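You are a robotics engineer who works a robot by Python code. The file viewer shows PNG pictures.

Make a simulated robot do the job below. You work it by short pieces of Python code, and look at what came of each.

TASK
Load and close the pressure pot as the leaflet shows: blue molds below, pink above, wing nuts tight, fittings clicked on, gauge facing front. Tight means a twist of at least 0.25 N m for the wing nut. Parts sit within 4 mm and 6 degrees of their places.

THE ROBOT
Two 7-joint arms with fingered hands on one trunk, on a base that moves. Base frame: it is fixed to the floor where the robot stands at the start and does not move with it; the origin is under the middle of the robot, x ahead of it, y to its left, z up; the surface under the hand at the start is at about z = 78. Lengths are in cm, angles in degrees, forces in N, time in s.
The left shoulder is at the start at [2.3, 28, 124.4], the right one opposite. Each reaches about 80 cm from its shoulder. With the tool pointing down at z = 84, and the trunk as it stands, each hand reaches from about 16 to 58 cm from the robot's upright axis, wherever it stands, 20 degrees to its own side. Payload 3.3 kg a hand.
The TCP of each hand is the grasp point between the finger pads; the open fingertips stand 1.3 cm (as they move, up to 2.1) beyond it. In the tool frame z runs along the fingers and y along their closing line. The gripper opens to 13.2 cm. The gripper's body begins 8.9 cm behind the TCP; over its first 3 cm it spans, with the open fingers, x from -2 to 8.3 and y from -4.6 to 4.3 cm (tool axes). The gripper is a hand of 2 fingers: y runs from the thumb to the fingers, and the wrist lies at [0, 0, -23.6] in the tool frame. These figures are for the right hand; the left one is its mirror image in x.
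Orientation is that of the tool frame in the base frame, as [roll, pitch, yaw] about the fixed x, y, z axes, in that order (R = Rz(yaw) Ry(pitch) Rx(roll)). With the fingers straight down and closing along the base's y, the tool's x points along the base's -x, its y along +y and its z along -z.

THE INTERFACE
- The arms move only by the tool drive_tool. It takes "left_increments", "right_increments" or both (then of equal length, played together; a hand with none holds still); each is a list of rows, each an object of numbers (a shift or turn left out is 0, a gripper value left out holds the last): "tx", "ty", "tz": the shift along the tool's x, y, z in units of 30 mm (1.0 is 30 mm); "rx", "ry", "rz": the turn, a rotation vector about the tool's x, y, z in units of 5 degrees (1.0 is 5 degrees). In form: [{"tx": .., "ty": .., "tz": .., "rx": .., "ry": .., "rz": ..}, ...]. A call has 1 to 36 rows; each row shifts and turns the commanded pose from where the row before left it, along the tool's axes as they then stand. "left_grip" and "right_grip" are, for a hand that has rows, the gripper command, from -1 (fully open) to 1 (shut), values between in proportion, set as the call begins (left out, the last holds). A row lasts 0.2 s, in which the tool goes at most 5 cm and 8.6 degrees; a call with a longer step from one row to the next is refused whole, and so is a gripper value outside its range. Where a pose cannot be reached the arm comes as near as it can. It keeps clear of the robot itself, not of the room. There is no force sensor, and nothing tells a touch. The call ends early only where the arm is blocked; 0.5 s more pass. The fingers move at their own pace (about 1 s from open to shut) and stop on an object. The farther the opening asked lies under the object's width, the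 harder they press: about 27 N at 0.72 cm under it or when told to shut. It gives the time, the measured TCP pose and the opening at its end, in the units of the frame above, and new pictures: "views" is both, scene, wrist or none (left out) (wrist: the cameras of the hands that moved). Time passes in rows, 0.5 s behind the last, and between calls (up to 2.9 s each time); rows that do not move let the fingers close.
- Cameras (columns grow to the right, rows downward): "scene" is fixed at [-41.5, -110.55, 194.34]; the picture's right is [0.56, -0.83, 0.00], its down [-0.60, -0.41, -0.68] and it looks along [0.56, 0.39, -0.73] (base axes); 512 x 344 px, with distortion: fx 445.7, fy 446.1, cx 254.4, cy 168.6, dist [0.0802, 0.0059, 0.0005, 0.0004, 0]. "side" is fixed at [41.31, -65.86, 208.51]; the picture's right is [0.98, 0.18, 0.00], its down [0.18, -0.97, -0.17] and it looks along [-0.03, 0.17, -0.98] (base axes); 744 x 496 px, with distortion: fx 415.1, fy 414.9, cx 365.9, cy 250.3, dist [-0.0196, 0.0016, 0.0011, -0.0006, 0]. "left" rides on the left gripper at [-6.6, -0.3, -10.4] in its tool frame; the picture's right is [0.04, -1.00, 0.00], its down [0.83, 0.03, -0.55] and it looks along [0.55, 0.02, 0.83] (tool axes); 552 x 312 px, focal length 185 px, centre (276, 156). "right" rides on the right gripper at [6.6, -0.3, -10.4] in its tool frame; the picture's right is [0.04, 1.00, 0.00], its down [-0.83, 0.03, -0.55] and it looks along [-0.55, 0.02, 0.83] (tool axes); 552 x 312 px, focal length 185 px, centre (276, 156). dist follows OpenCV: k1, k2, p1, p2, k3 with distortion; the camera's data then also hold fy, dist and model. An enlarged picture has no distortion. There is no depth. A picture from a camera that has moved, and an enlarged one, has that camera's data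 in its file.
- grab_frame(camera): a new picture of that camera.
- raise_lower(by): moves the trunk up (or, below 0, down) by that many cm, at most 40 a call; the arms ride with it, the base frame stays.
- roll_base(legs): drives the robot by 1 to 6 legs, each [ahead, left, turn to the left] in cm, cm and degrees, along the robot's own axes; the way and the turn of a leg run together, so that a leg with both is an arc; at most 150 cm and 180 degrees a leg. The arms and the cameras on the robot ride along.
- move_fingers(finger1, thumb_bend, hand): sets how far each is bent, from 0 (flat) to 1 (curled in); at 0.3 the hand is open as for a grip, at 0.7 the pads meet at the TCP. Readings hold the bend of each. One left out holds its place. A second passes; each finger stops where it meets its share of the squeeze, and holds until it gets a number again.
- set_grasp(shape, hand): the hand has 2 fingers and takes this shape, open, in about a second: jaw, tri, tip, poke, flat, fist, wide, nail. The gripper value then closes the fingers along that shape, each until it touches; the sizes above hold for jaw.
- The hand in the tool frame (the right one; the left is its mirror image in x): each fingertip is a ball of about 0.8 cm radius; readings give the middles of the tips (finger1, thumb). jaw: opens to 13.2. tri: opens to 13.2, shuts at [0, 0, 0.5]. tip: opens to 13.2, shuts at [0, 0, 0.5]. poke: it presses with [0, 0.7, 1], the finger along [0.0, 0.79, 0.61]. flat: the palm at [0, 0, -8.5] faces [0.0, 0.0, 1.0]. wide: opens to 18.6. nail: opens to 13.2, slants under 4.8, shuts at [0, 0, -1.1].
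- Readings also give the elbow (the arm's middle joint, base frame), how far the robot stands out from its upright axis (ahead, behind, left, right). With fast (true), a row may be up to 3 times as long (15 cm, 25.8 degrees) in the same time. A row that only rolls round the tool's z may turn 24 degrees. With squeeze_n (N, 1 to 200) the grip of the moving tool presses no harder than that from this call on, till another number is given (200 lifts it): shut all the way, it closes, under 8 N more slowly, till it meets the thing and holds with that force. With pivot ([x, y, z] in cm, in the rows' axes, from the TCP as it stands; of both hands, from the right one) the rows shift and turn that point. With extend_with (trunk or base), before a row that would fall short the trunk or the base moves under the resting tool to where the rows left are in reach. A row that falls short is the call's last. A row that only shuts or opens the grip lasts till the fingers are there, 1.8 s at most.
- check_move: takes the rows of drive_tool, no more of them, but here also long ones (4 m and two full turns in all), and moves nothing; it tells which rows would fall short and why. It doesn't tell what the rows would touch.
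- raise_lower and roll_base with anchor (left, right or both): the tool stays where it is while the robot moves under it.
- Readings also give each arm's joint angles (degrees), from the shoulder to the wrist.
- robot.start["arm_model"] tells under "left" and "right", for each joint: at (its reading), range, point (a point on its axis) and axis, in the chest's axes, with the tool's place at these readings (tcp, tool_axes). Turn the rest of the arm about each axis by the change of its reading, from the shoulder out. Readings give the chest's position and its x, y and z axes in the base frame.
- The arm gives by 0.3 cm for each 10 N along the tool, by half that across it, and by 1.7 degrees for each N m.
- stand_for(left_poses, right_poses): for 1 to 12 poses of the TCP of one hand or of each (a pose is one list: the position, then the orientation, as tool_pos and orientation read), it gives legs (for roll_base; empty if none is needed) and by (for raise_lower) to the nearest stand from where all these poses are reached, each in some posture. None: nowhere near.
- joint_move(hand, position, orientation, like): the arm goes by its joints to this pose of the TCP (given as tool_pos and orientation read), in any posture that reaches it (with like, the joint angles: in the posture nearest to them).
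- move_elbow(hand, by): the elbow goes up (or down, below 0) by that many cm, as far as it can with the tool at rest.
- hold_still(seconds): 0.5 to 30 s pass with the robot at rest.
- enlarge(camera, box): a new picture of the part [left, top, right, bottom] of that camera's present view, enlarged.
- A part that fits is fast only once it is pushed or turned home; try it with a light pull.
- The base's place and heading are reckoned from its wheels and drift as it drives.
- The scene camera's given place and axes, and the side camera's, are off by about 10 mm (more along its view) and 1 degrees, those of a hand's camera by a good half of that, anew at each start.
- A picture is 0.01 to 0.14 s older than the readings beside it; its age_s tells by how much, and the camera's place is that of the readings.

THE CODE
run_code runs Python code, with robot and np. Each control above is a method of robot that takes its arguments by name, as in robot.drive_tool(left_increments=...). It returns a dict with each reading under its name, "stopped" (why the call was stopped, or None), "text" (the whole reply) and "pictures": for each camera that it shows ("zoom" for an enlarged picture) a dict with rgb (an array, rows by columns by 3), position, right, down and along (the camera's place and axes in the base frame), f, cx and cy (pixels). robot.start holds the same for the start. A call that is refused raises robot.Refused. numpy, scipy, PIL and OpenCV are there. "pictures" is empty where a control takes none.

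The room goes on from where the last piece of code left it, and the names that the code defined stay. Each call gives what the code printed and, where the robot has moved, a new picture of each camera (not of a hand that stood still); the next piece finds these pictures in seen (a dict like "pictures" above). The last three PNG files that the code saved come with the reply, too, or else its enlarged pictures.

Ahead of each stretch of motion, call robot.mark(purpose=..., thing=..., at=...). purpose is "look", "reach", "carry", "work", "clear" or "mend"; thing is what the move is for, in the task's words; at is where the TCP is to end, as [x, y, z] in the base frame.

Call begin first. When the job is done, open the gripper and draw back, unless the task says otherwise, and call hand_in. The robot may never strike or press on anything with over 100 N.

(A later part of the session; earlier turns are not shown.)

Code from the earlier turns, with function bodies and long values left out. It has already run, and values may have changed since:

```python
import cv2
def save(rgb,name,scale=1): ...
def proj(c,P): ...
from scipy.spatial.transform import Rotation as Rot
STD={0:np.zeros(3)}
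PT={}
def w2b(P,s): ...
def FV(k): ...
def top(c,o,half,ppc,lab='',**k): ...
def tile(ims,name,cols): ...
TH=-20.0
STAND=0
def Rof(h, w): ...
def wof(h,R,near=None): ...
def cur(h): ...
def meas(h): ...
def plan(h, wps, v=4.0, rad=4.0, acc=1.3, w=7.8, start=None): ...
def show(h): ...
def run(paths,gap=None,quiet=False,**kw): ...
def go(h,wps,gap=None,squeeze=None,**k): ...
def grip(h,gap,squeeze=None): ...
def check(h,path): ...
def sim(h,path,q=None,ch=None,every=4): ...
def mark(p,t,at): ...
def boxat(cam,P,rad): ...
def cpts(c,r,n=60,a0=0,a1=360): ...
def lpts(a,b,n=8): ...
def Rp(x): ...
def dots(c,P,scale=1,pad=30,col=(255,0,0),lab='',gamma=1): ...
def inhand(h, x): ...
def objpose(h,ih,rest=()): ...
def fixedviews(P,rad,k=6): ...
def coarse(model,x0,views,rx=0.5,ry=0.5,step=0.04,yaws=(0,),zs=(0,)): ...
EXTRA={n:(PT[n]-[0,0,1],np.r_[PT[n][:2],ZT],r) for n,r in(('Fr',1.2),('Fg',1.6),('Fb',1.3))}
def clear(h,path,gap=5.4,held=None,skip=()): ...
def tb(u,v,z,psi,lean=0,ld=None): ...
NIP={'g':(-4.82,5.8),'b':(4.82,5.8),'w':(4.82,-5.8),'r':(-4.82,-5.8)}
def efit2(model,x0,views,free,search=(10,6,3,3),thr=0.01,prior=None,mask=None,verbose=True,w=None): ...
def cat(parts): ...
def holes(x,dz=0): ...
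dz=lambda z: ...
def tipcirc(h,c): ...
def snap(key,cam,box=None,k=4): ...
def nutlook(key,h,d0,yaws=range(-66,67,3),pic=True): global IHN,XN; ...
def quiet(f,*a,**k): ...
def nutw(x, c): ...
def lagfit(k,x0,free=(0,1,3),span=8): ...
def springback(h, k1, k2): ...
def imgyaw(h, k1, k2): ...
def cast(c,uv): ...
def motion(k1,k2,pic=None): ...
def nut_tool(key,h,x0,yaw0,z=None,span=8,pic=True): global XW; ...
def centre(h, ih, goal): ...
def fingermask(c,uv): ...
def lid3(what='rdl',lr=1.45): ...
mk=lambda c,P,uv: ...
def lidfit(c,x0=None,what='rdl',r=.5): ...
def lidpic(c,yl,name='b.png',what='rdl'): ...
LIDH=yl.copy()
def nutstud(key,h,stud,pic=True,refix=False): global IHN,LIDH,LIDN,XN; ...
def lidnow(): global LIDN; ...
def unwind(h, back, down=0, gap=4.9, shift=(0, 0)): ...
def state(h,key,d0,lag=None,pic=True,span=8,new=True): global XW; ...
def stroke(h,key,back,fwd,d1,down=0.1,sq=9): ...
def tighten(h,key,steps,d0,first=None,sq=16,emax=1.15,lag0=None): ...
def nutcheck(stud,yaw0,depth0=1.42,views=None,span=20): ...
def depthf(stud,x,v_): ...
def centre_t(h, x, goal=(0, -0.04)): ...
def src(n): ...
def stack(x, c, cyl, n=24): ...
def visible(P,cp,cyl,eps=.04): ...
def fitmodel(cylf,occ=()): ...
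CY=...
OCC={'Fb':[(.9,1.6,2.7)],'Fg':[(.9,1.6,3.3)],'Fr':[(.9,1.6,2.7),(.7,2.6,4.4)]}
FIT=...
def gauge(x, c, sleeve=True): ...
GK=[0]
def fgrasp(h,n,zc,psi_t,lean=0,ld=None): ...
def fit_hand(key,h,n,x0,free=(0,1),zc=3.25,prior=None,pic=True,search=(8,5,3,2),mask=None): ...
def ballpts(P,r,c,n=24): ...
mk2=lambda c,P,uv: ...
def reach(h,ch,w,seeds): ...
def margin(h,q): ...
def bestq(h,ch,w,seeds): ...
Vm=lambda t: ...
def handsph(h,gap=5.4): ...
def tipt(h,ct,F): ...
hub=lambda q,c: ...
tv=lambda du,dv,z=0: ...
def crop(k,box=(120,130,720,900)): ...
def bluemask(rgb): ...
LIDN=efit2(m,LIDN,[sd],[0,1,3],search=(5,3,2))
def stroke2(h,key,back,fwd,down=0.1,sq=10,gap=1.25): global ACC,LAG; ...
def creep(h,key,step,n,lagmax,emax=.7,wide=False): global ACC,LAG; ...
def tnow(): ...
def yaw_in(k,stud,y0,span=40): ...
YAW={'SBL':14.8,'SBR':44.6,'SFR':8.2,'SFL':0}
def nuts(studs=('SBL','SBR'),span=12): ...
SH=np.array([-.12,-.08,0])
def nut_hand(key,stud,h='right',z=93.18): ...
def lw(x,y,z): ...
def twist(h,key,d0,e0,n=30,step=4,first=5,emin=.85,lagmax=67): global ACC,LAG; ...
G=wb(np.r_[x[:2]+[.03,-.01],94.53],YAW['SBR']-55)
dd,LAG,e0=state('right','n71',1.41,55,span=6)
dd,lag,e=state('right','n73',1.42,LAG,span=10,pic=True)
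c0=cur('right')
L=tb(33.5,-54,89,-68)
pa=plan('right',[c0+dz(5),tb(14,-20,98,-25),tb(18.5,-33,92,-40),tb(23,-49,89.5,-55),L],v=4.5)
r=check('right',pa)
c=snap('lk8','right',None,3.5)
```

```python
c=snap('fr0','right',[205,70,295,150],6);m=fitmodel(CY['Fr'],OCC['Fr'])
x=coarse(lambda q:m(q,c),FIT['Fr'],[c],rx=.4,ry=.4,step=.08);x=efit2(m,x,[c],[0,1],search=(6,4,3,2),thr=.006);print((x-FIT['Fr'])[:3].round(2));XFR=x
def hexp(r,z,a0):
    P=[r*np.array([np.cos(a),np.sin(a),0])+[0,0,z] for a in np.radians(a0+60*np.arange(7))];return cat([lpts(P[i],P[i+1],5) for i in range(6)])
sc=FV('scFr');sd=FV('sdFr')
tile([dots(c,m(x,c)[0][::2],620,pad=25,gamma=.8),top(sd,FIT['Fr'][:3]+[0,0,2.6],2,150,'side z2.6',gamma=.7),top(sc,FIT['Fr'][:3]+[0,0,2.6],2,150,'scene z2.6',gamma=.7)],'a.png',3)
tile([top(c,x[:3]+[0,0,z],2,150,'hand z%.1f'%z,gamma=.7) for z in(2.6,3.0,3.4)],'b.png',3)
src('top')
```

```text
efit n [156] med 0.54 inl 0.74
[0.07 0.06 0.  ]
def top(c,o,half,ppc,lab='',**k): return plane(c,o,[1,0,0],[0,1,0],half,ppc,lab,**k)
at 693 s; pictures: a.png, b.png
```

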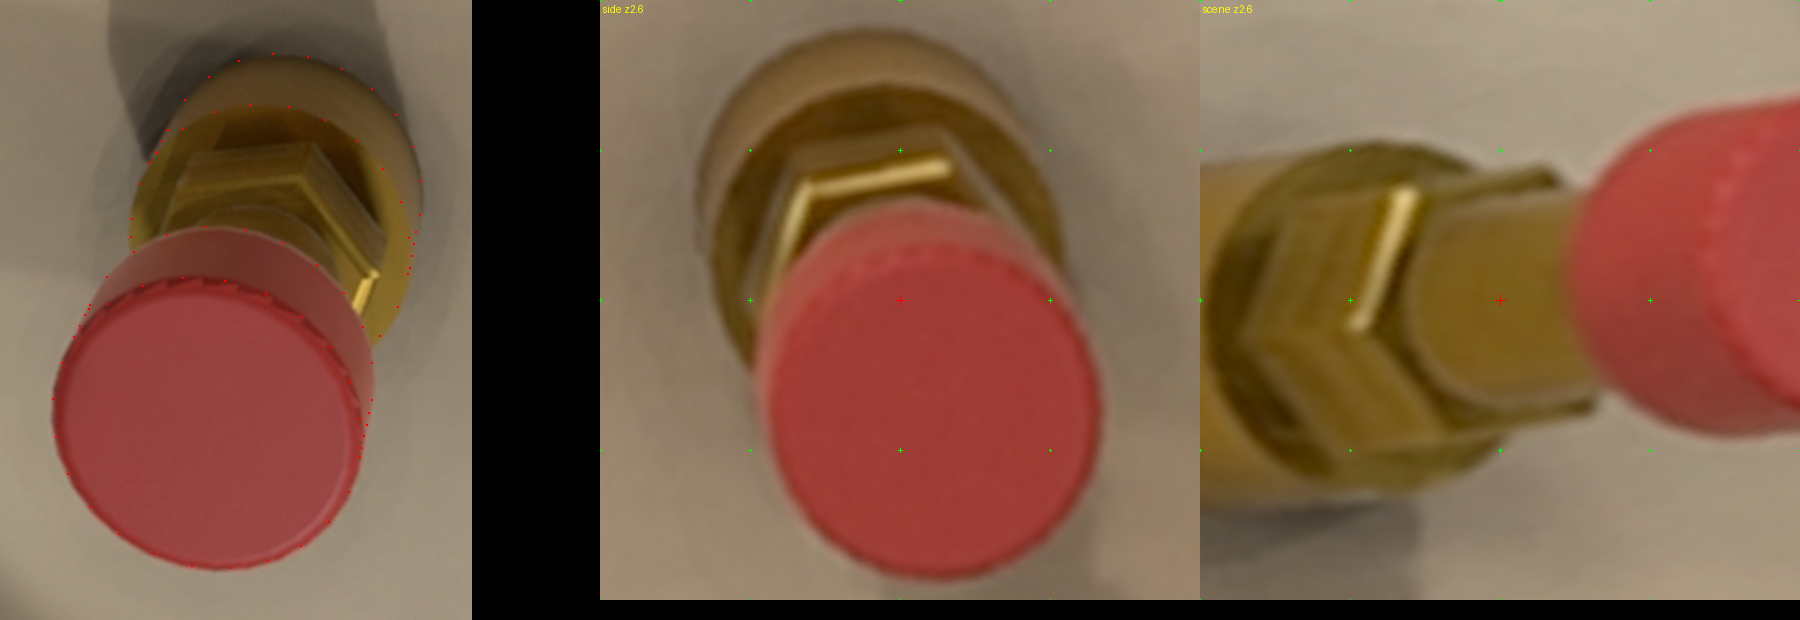

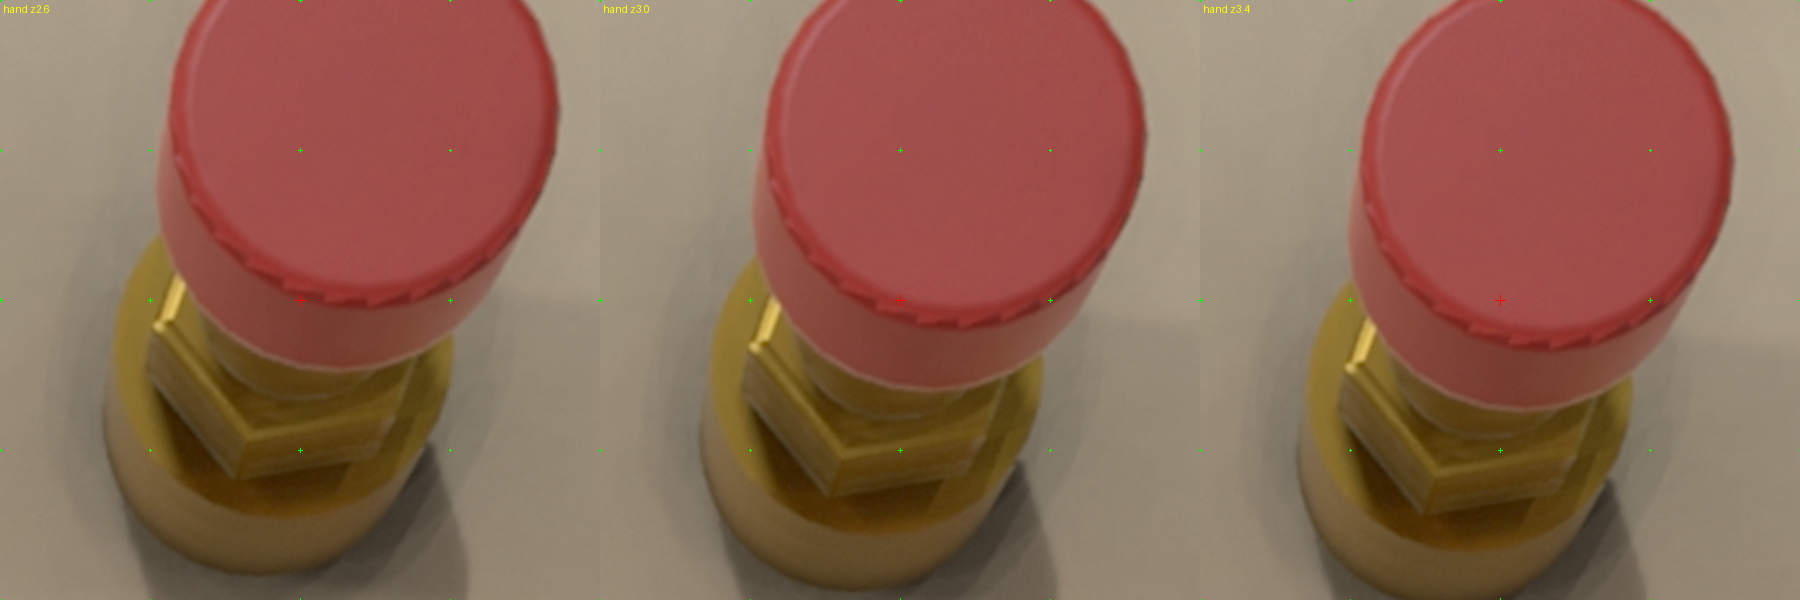

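```python
FIT['Fr'][:2]=XFR[:2]
G=fgrasp('right','Fr',2.38,-30,7,150);H=G+dz(4.6)
pa=plan('right',[H+[0,0,0,-6,0,0],G+dz(2),G],v=2.6)
q=sim('right',pa,every=3);r=check('right',pa);clear('right',pa,4.4,skip=('Fr',));assert 'every row' in r['text']
mark('reach','red fitting',G)
run({'right':pa},{'right':4.0})
def fit_hand(key,h,n,x0,free=(0,1),zc=3.25,prior=None,pic=True,search=(8,5,3,2),mask=None,box=[205,60,345,250],rx=.4):
    c=snap(key,h,box,6);m=fitmodel(CY[n],OCC[n]) if n!='Fw' else gauge;GK[0]+=1
    x=coarse(lambda q:m(q,c),x0,[c],rx=rx,ry=rx,step=.08)
    x=efit2(m,x,[c],list(free),search=search,thr=.006,prior=prior,mask=mask);ih=inhand(h,x)
    g=ih[0]+ih[1]@[0,0,zc];ax=ih[1][:,2];t=(.47-g[2])/ax[2]
    print(key,'moved',(x-x0)[:6].round(2),'axis at tip height',(g+t*ax).round(2),'grip height',round(zc+t,2),'axis',ax.round(3))
    if pic: dots(c,np.vstack([m(x,c)[0],tipcirc(h,c)[::2]]),800,pad=40,gamma=.8).save('a.png')
    return x,ih,g+t*ax
x,ih,g=fit_hand('fr1','right','Fr',FIT['Fr'],zc=2.38)
x2,ih2,g2=fit_hand('fr1','right','Fr',x,free=(0,1,2),zc=2.38,pic=False,rx=.01)
```

```text
0 [ 48.5 -97.5  88.7 -85.6  -0.3   0.4] [  84.   77. -127.   39.  -58.   30.  -98.] 0.0 elbow [ 32. -85. 126.]
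3 [ 50.1 -97.9  86.6 -65.5  -3.2   3.8] [  81.   76. -129.   43.  -48.   27. -110.] 0.0 elbow [ 32. -85. 125.]
6 [ 50.9 -98.1  81.7 -50.   -4.5   5.4] [  66.   70. -130.   37.  -30.   32. -112.] 0.01 elbow [ 33. -83. 122.]
7 [ 50.9 -98.1  80.9 -50.   -4.5   5.4] [  62.   68. -130.   35.  -28.   33. -110.] 0.0 elbow [ 33. -82. 121.]
check 8 every row is in reach
right fingertips at the last pose, as now bent (base frame): [[48.2, -100.3, 80.3], [53.2, -96.1, 80.4]]
clear {'bench': (1.3, 0, [36.0, -54.0, 81.0])}
right t 695.4 meas [ 50.75 -98.25  80.86 -50.01  -4.36   5.35] err [-0.12 -0.13 -0.07 -0.02  0.14 -0.01] gap 4.07 q [61.4, 70.1, -122.0, 35.9, -34.1, 30.0, -116.8] elb [33.2, -82.85, 121.16]
efit n [146] med 0.85 inl 0.55
fr1 moved [-0.03 -0.04  0.    0.    0.    0.  ] axis at tip height [-0.02 -0.13  0.47] grip height 2.31 axis [ 0.12   0.002 -0.993]
efit n [156] med 0.59 inl 0.67
fr1 moved [ 0.02 -0.03  0.11  0.    0.    0.  ] axis at tip height [ 0.02 -0.13  0.47] grip height 2.21 axis [ 0.12   0.002 -0.993]
at 695 s; pictures: scene, right, side, a.png
```

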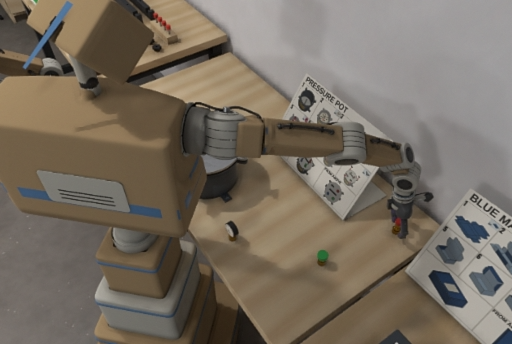

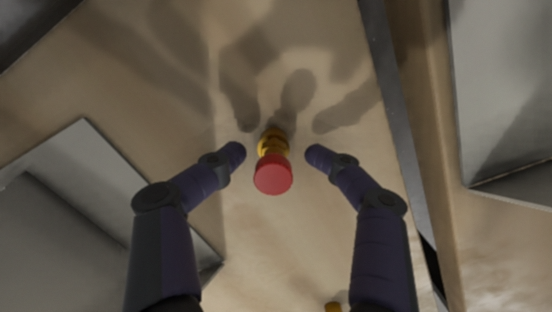

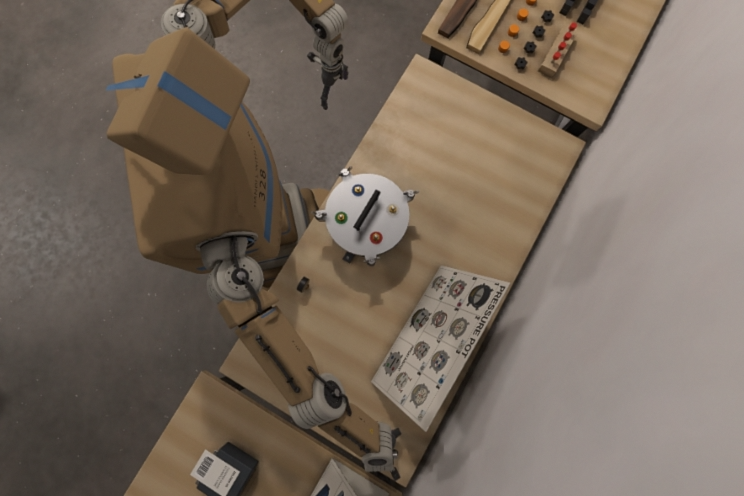

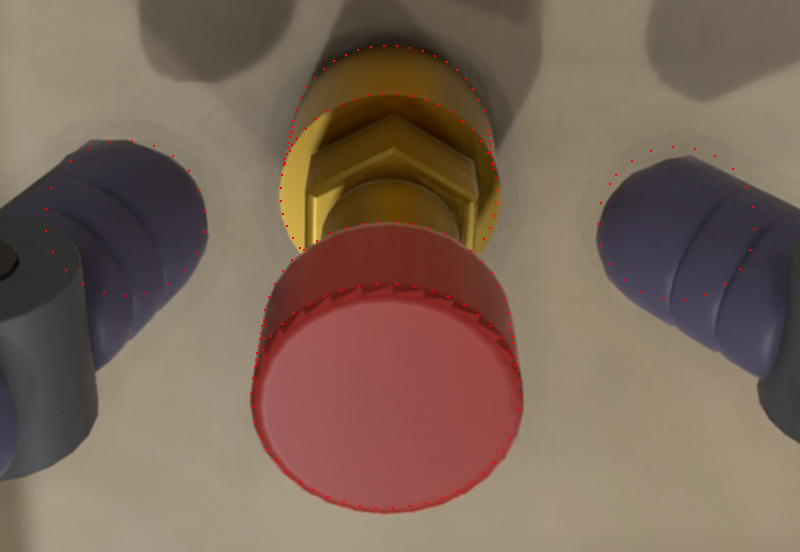

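```python
grip('right',1.25,7)
XF,IHF,g=fit_hand('fr2','right','Fr',x2,free=(0,1,2,4,5),zc=2.3,prior={2:.05,4:1.5,5:1.5},rx=.2)
def ports(L): # nipple axes at the lid's top
    src_=holes
    return None
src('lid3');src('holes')
print({k:(PT[k]-LIDN[:3]).round(2) for k in('Kg','Kb','Kw','Kr')})
```

```text
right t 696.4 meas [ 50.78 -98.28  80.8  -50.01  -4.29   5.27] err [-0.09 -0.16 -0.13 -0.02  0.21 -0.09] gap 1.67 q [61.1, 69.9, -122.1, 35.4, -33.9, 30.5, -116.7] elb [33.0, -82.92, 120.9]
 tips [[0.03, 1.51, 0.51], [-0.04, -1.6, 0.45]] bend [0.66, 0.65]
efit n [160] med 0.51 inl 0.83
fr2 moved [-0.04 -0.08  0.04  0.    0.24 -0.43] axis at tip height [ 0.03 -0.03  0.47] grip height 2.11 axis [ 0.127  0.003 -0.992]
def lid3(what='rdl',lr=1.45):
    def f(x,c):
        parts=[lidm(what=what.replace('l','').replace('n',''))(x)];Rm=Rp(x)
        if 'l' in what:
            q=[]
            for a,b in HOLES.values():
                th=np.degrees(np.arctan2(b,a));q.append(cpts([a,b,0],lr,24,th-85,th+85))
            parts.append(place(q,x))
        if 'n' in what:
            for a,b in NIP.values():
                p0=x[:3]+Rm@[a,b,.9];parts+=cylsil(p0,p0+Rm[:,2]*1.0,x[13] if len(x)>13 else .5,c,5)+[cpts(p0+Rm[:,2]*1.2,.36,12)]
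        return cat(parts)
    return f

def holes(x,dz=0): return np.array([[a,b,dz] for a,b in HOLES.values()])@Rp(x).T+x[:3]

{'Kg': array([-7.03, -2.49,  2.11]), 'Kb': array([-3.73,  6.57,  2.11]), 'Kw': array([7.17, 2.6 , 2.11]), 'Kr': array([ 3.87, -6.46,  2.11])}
at 696 s; pictures: scene, right, side, a.png
```

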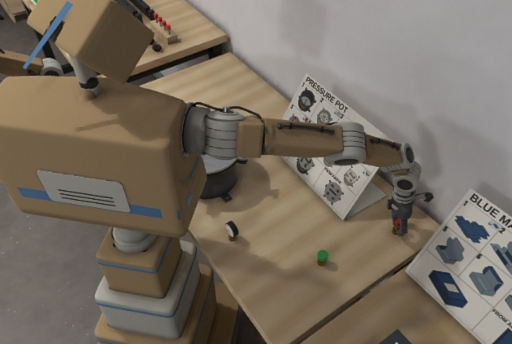

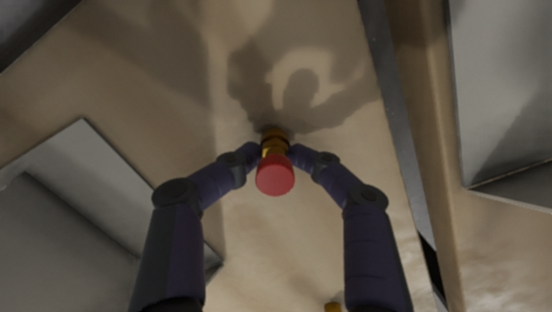

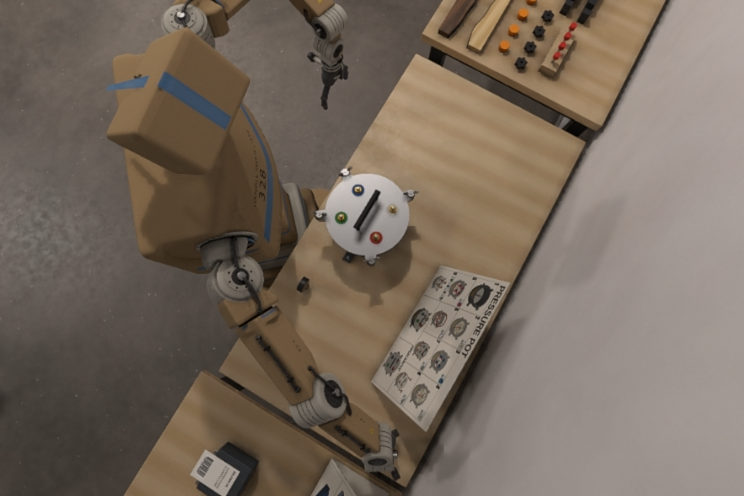

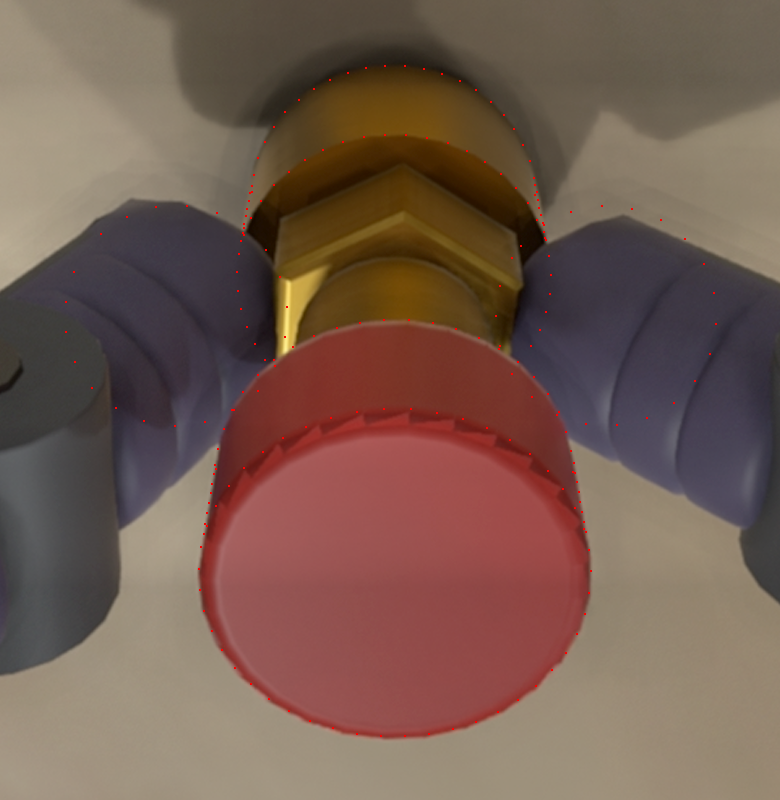

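```python
def nip(L,k): return L[:3]+Rp(L)@np.r_[NIP[k],0]
print({k:(nip(LIDN,k)-PT['K'+k]).round(2) for k in NIP})
def fitpose(h,ih,P,psi_t):   # tool waypoint with the fitting upright, its bottom at world P; the hand's turn is psi_t
    R=Rof(h,[psi_t+TH-STD[STAND][2],0,0]);ax=R@ih[1][:,2];v=np.cross(ax,[0,0,1.]);R=Rot.from_rotvec(v/np.linalg.norm(v)*np.arcsin(np.linalg.norm(v))).as_matrix()@R
    return np.r_[w2b(P,STAND)-R@ih[0],wof(h,R,psi_t+TH)]
def heldF(ih,cyl): return np.array([np.r_[ih[0]+ih[1]@[0,0,z],r] for z,r in cyl])
c0=cur('right');E=fitpose('right',IHF,nip(LIDN,'r')+[0,0,2.11+.5]+SH*.5,-25)
wps=[(c0+dz(3.2),1.4),tb(30,-52.5,87,-30,5,150),tb(21,-46,88.5,-30,3,150),tb(17,-28,94,-28,2,150),tb(11,-14,101,-26,5,152),E+dz(2),E]
pa=plan('right',wps,v=4.5);q=sim('right',pa,every=3);r=check('right',pa);EXTRA.pop('Fr',None)
clear('right',pa[2:-2],1.7,held=heldF(IHF,[(1,1.3),(3,1),(5,1.1)]));assert 'every row' in r['text']
mark('carry','red fitting',E)
run({'right':pa})
def fitport(key,h,n,k,zc,pic=True):
    global XF,IHF,LIDH
    XF,IHF,g=fit_hand(key+'z',h,n,objpose(h,IHF,FIT[n][6:]),free=(0,1,2,4,5)+((3,) if n=='Fw' else ()),zc=zc,prior={2:.04,4:1.0,5:1.0},rx=.16,pic=False)
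    snap(key,h,None,4);c=FV(key);m=lid3('rdl',1.4);Pc=proj(c,(fitmodel(CY[n],OCC[n]) if n!='Fw' else gauge)(XF,c)[0]);hull=cv2.convexHull(Pc.astype(np.float32))
    def mk3(c,P,uv): return mk(c,P,uv)&np.array([cv2.pointPolygonTest(hull,(float(a),float(b)),True)<-8 for a,b in np.nan_to_num(uv)])
    P0,T0=m(LIDN,c);keep=mk3(c,P0,proj(c,P0))
    y=coarse(lambda q:tuple(a[keep] for a in m(q,c)),LIDN,[c],rx=.32,ry=.32,step=.08,zs=(-.15,0,.15))
    LIDH=efit2(m,y,[c],[0,1,2,3,4,5],search=(8,5,3,3),prior={3:.15,4:.15,5:.15},mask=mk3)
    d=XF[:3]-nip(LIDH,k);print('lid shift',(nip(LIDH,k)-nip(LIDN,k)).round(2),'fitting bottom - port',d.round(2),'tilt',XF[4:6].round(1),'yaw',XF[3].round(1))
    if pic:
        P=m(LIDH,c)[0];P=P[mk3(c,P,proj(c,P))&(np.linalg.norm(P-nip(LIDH,k),axis=1)<14)&(proj(c,P)[:,1]>0)]
        cz=FV(key+'z');tile([dots(c,P,900,pad=10,gamma=.8),dots(cz,np.vstack([(fitmodel(CY[n],OCC[n]) if n!='Fw' else gauge)(XF,cz)[0],cpts(nip(LIDH,k),1.845,40)[0]]),800,pad=30,gamma=.8)],'a.png',2)
    return d
d=fitport('fr3','right','Fr','r',2.2)
```

```text
{'g': array([-0.08, -0.04, -2.11]), 'b': array([-0.06, -0.05, -2.12]), 'w': array([-0.07, -0.06, -2.11]), 'r': array([-0.08, -0.06, -2.1 ])}
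0 [ 50.9 -98.1  81.8 -50.   -4.5   5.4] [  63.   70. -123.   35.  -36.   31. -118.] 0.02 elbow [ 33. -83. 121.]
3 [ 46.5 -95.3  86.4 -50.   -3.4   4.1] [  85.   89. -120.   66.  -54.    9. -125.] 0.0 elbow [ 28. -88. 127.]
6 [ 39.8 -84.3  89.  -49.8  -1.9   2.3] [  92.  102. -114.  106.  -68.   -9. -103.] 0.01 elbow [ 22. -91. 127.]
9 [ 41.2 -71.5  92.7 -48.4  -1.4   1.7] [  96.   85. -109.  122.  -79.   -9.  -71.] 0.0 elbow [ 30. -87. 128.]
12 [ 41.3 -59.2  97.8 -46.9  -2.4   2.7] [ 108.   58. -114.  130.  -80.   -0.  -40.] 0.0 elbow [ 38. -77. 133.]
15 [ 39.8 -46.5 100.7 -45.4  -4.3   4.6] [ 109.   30. -108.  122.  -81.    7.  -20.] 0.01 elbow [ 41. -63. 136.]
18 [ 38.8 -41.8  98.4 -45.   -5.    5.3] [ 105.   19. -108.  114.  -79.    5.  -18.] 0.01 elbow [ 41. -58. 134.]
check 19 every row is in reach
right fingertips at the last pose, as now bent (base frame): [[37.8, -43.0, 97.8], [39.9, -40.8, 97.9]]
clear {'leaf': (3.5, 4, [27.0, -51.0, 87.0]), 'pot': (2.1, 24, [6.0, -6.0, 100.0]), 'bench': (3.8, 24, [34.0, -53.0, 85.0]), 'handle': (4.3, 24, [6.0, -6.0, 100.0]), 'nutBR': (1.2, 24, [8.0, -9.0, 101.0])}
right t 701.2 meas [ 38.85 -41.83  98.14 -45.03  -4.81   5.52] err [ 0.   -0.   -0.24 -0.05  0.21  0.23] gap 1.65 q [112.7, 15.6, -118.9, 116.5, -68.0, 8.0, -14.4] elb [40.57, -56.52, 137.8]
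efit n [149] med 0.5 inl 0.86
fr3z moved [ 0.    0.02 -0.    0.    0.05 -0.36] axis at tip height [ 0.03 -0.04  0.47] grip height 2.11 axis [ 0.132  0.007 -0.991]
efit n [180] med 0.7 inl 0.67
lid shift [-0.08  0.05 -0.11] fitting bottom - port [ 0.01 -0.08  2.48] tilt [ 0.3 -0.1] yaw 4.9
at 701 s; pictures: scene, right, side, a.png
```

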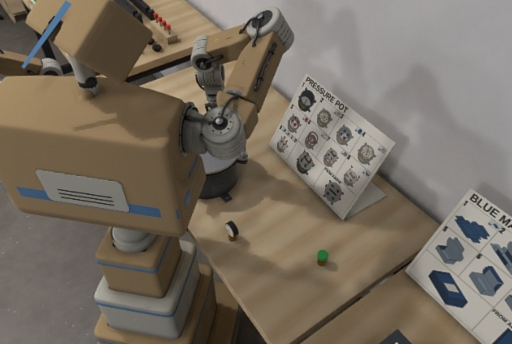

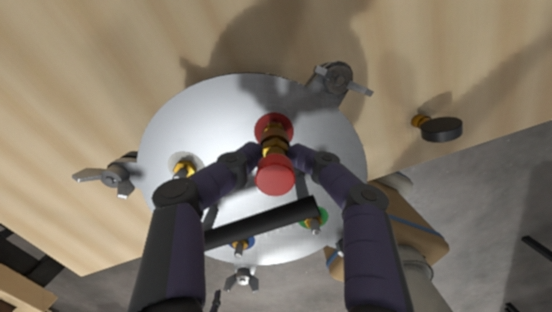

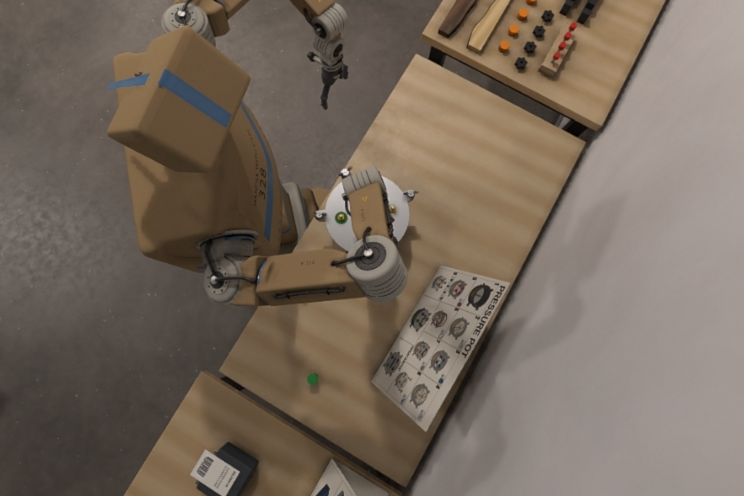

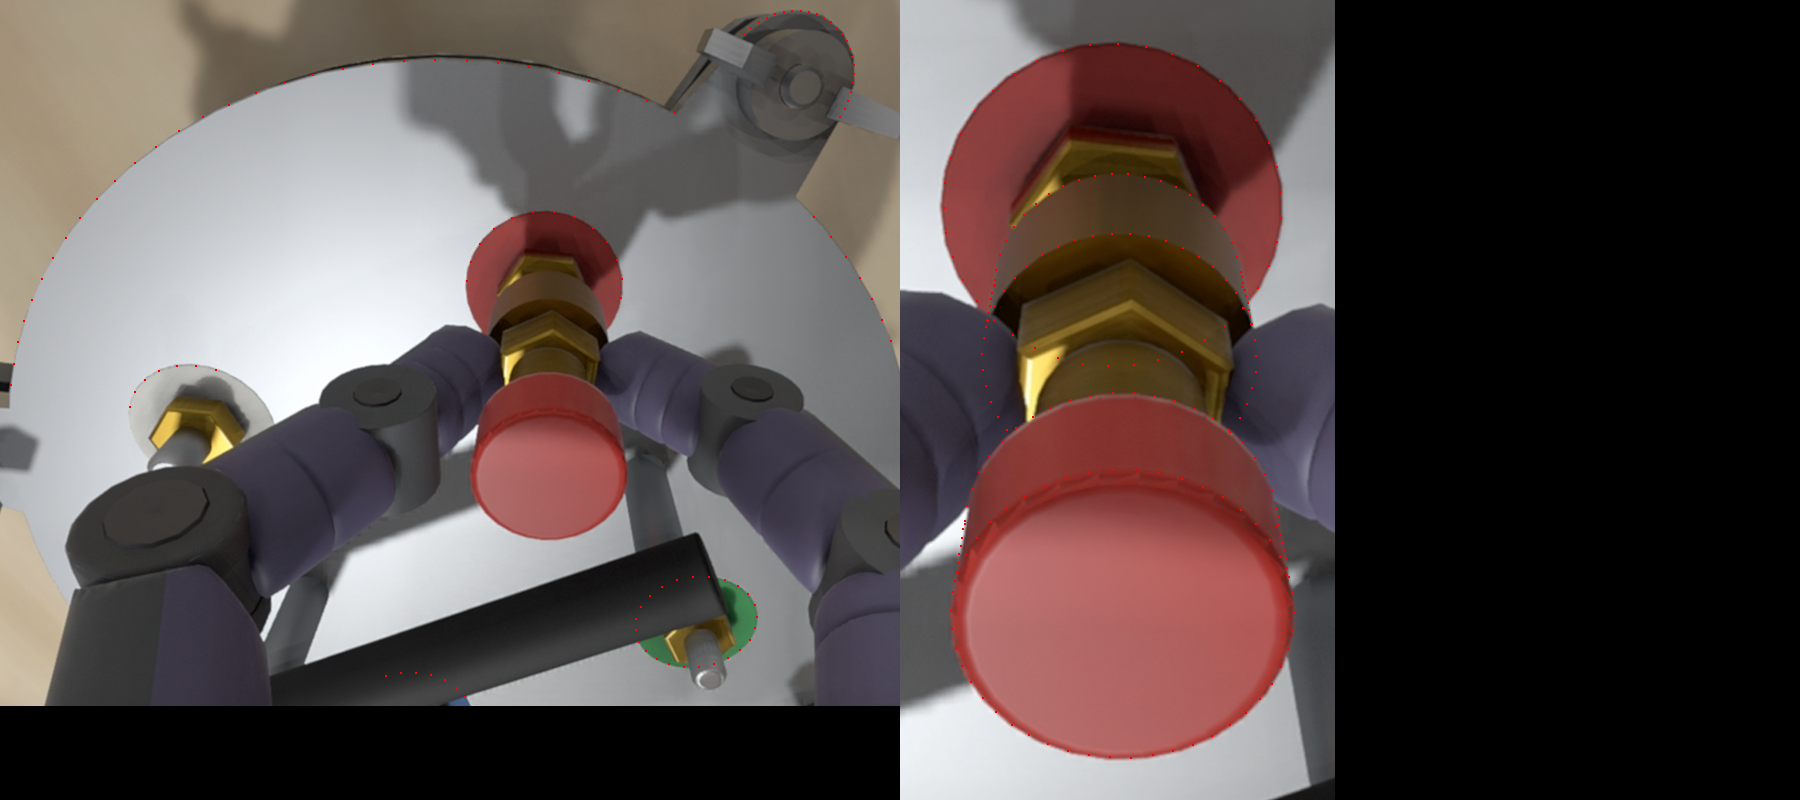

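```python
import inspect
show('right');show('left')
d=fitport('fr9','right','Fr','r',2.11)
print(CY['Fr'],CY['Fg'],FIT)
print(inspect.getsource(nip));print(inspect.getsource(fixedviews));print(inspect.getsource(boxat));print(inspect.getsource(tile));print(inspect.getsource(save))
```

```text
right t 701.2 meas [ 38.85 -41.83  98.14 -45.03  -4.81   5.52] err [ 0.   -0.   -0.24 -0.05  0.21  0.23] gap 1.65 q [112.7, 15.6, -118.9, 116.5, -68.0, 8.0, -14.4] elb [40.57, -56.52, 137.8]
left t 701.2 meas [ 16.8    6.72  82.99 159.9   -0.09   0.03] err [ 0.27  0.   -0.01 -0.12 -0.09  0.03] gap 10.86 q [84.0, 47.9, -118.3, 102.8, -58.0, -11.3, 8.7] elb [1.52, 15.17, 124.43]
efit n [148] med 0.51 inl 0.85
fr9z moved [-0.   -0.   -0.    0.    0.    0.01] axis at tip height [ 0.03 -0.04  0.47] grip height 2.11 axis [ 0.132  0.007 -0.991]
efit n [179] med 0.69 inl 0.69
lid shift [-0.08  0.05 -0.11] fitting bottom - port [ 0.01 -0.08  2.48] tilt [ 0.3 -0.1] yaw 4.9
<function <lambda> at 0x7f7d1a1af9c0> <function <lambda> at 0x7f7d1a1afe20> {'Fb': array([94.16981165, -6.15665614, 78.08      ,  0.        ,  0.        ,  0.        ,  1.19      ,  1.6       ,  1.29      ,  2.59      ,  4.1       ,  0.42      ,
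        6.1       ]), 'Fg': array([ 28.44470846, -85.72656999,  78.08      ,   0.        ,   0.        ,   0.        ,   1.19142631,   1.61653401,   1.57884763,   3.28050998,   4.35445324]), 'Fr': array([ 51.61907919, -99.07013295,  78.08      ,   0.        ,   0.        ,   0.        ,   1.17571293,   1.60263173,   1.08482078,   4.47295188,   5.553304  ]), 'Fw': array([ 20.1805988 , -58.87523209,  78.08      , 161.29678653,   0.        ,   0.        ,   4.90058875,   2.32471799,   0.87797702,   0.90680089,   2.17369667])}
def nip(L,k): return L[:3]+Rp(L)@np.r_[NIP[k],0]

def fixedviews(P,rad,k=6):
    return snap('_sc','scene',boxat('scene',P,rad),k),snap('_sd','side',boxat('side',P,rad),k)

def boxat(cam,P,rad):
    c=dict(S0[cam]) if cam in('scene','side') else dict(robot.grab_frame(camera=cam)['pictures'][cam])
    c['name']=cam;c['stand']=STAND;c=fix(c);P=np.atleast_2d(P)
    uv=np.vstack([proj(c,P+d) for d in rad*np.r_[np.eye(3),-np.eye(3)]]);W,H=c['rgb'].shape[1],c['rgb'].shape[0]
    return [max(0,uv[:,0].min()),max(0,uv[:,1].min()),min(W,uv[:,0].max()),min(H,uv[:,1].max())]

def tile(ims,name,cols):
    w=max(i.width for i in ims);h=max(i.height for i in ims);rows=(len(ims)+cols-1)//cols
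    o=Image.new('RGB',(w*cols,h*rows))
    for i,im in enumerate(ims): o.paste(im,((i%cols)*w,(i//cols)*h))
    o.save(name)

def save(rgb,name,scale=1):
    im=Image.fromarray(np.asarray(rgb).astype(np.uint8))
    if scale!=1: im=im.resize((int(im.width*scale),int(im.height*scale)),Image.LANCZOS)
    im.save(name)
at 701 s; pictures: a.png
```

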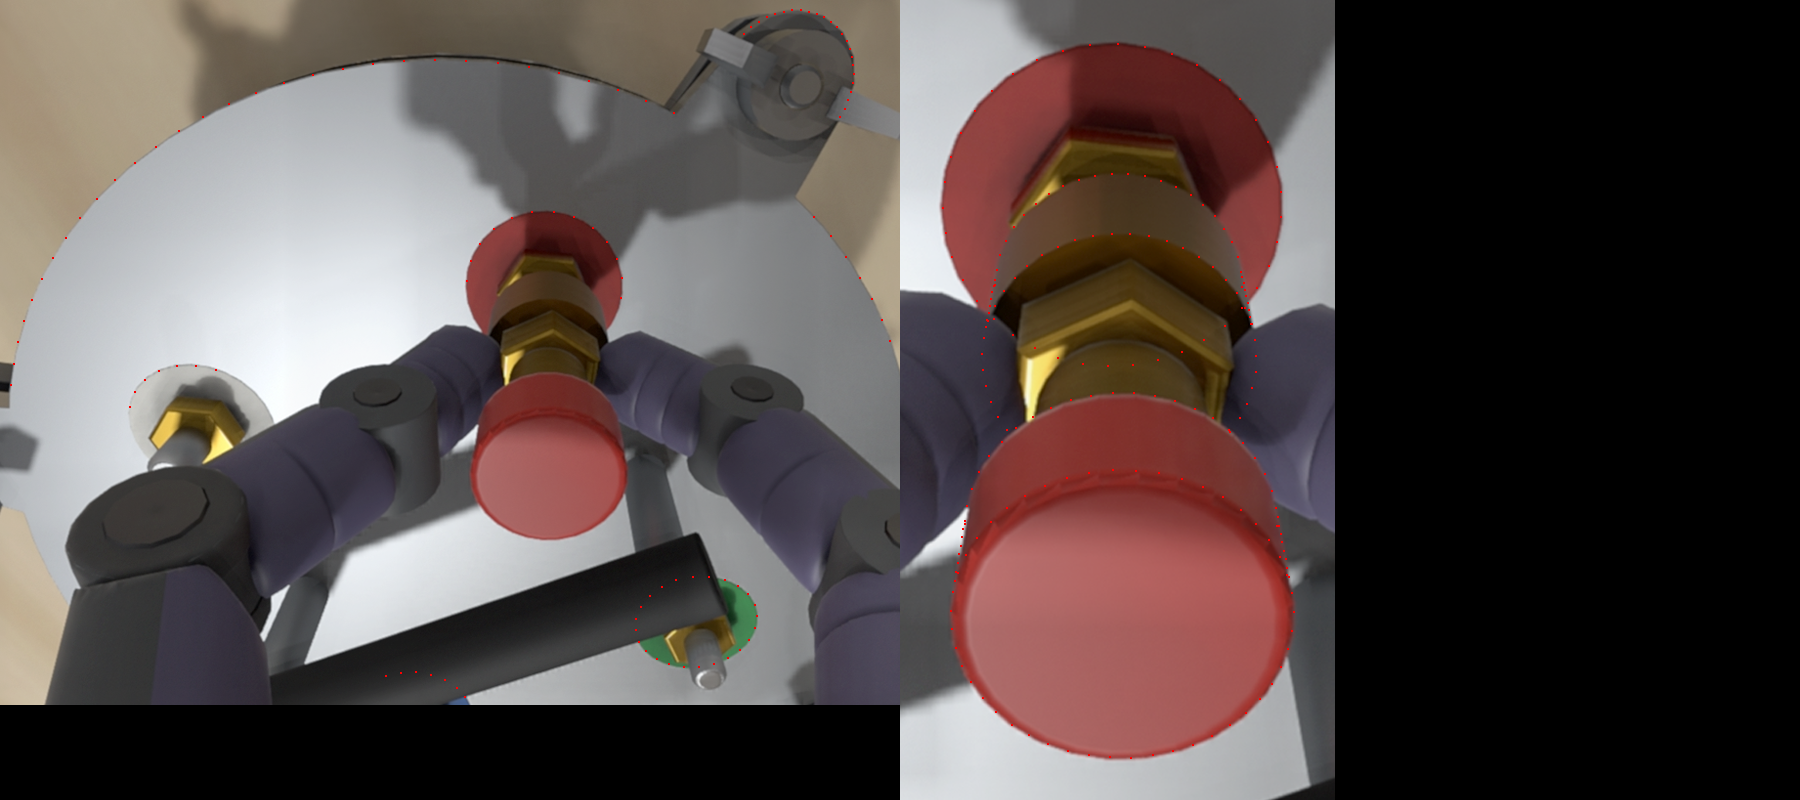

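```python
w=cur('right');W_R0=w.copy()
w1=w+np.array([-0.01,0.08,-0.1,0,0,0]);w2=w1+dz(-1.5)
mark('work','red fitting',w2)
go('right',[(w1,.3),(w2,.35)],rad=.1,squeeze=7)
d=fitport('fr10','right','Fr','r',2.11)
```

```text
right t 702.7 meas [ 38.89 -41.67  96.72 -44.93  -4.96   5.65] err [ 0.05  0.08 -0.06  0.05  0.06  0.37] gap 1.65 q [110.4, 15.0, -119.9, 115.3, -67.3, 5.9, -14.7] elb [40.57, -56.2, 136.88]
efit n [144] med 0.54 inl 0.83
fr10z moved [ 0.01 -0.02 -0.01  0.   -0.26  0.36] axis at tip height [ 0.03 -0.04  0.47] grip height 2.12 axis [ 0.124  0.006 -0.992]
efit n [177] med 0.69 inl 0.62
lid shift [-0.08  0.09 -0.03] fitting bottom - port [0.06 0.02 0.97] tilt [-0.1  0.4] yaw 5.0
at 703 s; pictures: scene, right, side, a.png
```

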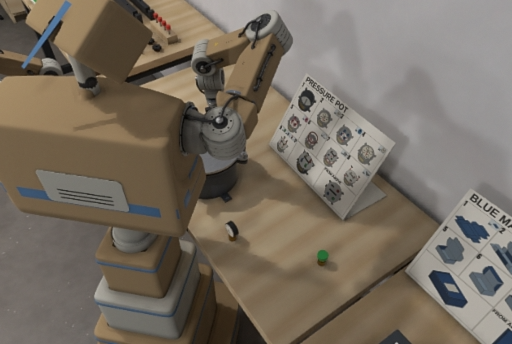

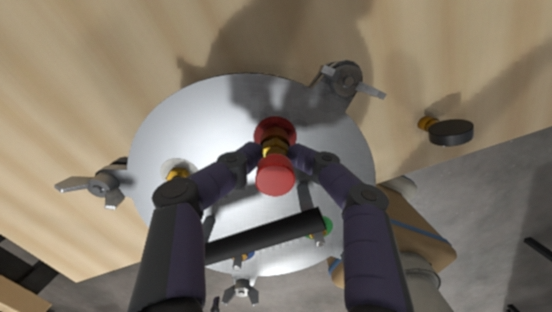

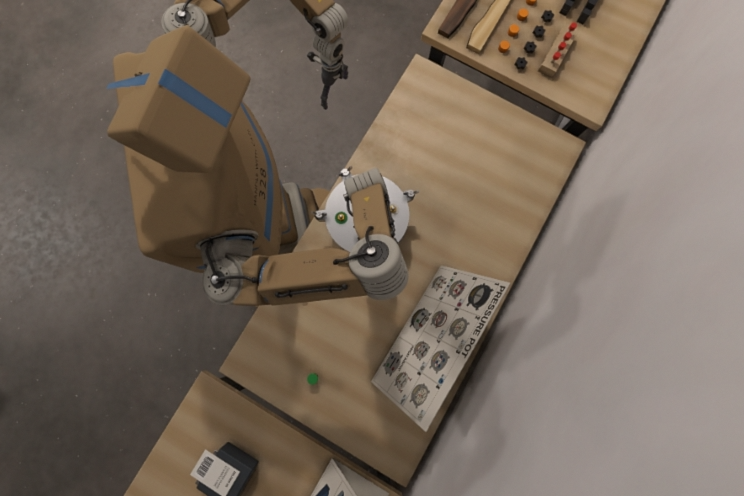

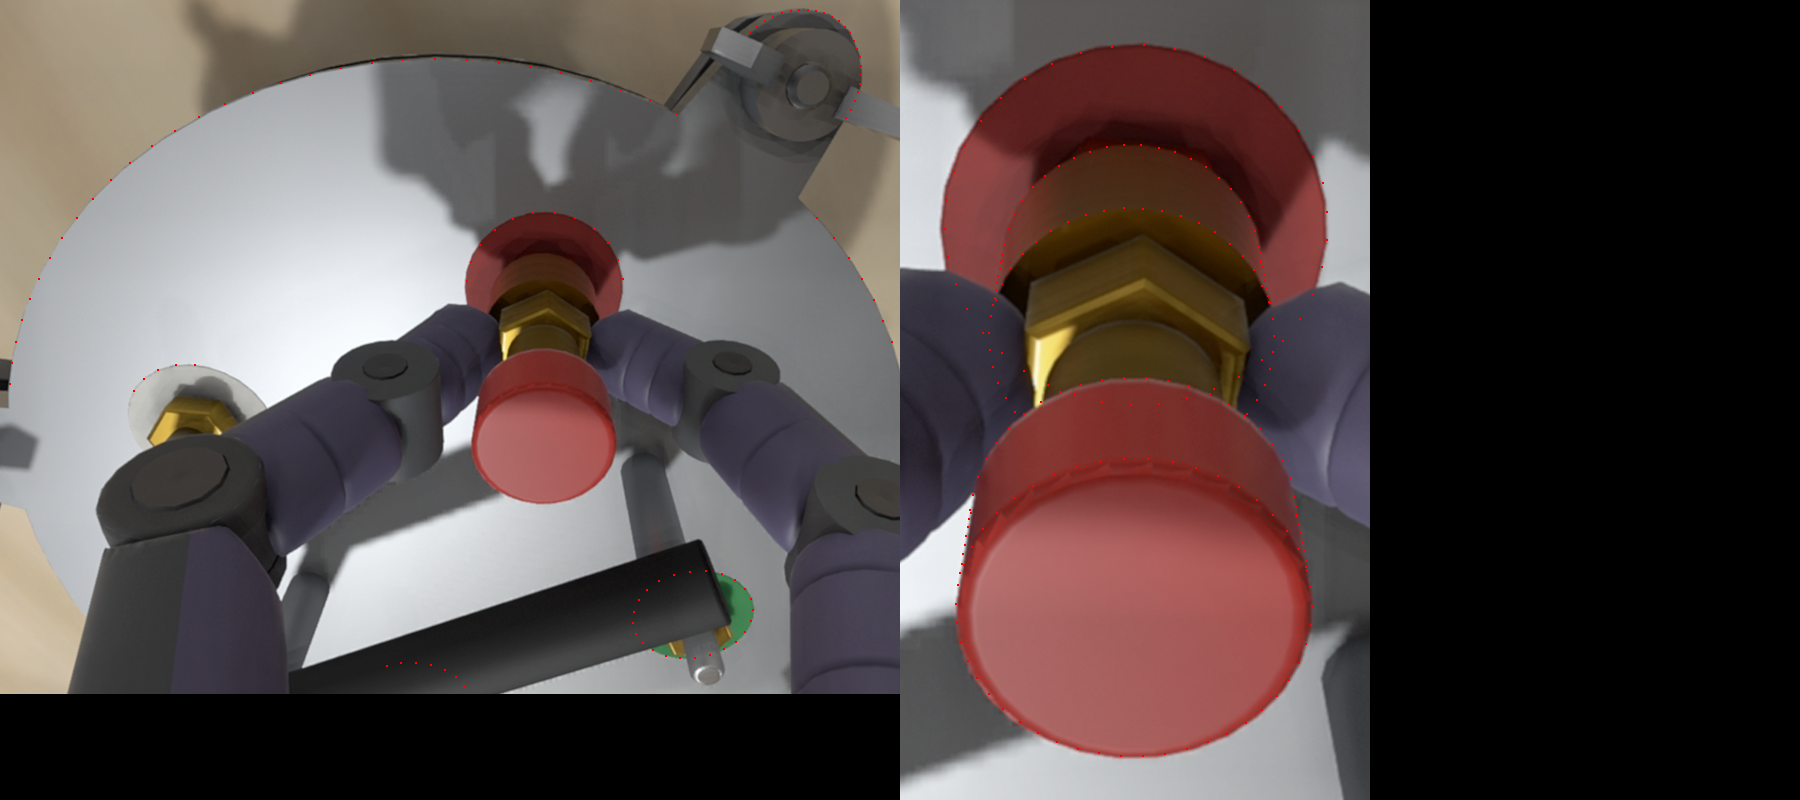

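```python
w=cur('right');w2=w+dz(-0.6)
mark('work','red fitting',w2)
go('right',[(w2,.15)],squeeze=14)
d=fitport('fr11','right','Fr','r',2.11)
```

```text
right t 703.7 meas [ 38.85 -41.9   96.48 -44.93  -4.96   5.65] err [ 0.01 -0.15  0.3   0.05  0.06  0.37] gap 1.59 q [109.9, 14.9, -120.1, 114.9, -67.2, 5.5, -15.1] elb [40.35, -56.27, 136.57]
efit n [148] med 0.55 inl 0.79
fr11z moved [-0.05  0.    0.1   0.    0.28 -0.56] axis at tip height [0.01 0.   0.47] grip height 2.01 axis [ 0.134  0.009 -0.991]
efit n [176] med 0.76 inl 0.59
lid shift [-0.13 -0.1  -0.03] fitting bottom - port [ 0.03 -0.02  0.84] tilt [ 0.1 -0.2] yaw 5.0
at 704 s; pictures: scene, side, a.png
```

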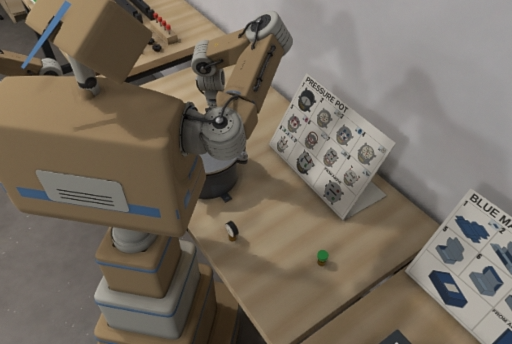

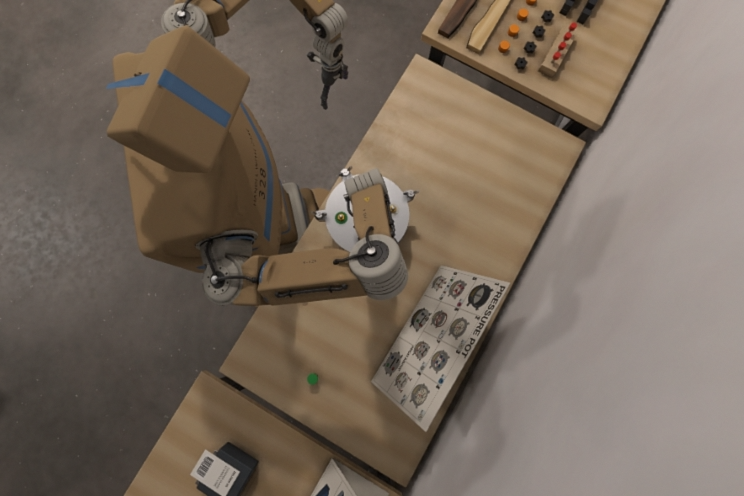

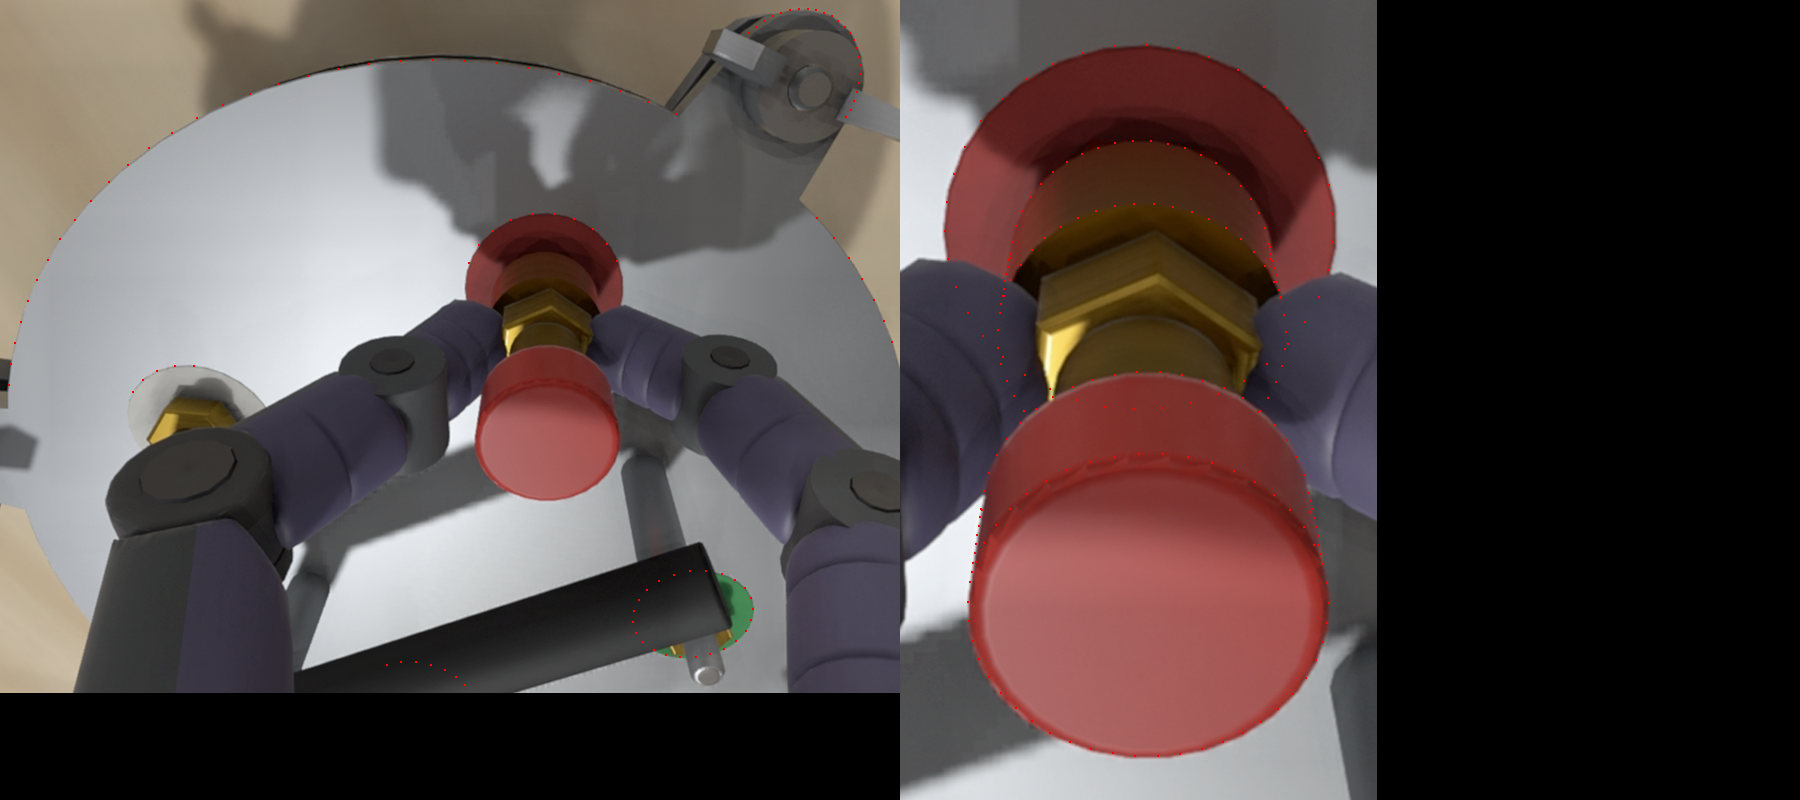

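```python
w=cur('right');w2=w+dz(-0.4)
mark('work','red fitting',w2)
go('right',[(w2,.15)],squeeze=14)
d=fitport('fr12','right','Fr','r',2.01)
```

```text
right t 704.4 meas [ 38.84 -41.79  96.38 -44.94  -4.96   5.79] err [ 0.   -0.04  0.6   0.04  0.06  0.51] gap 1.78 q [109.7, 14.8, -120.2, 114.6, -67.4, 5.6, -15.2] elb [40.35, -56.13, 136.72]
efit n [143] med 0.52 inl 0.82
fr12z moved [ 0.01  0.03  0.07  0.   -0.01 -0.17] axis at tip height [ 0.   -0.02  0.47] grip height 1.94 axis [ 0.136  0.011 -0.991]
efit n [172] med 0.75 inl 0.61
lid shift [-0.15  0.04 -0.06] fitting bottom - port [ 0.05 -0.02  0.84] tilt [ 0.1 -0.2] yaw 5.0
at 704 s; pictures: scene, side, a.png
```

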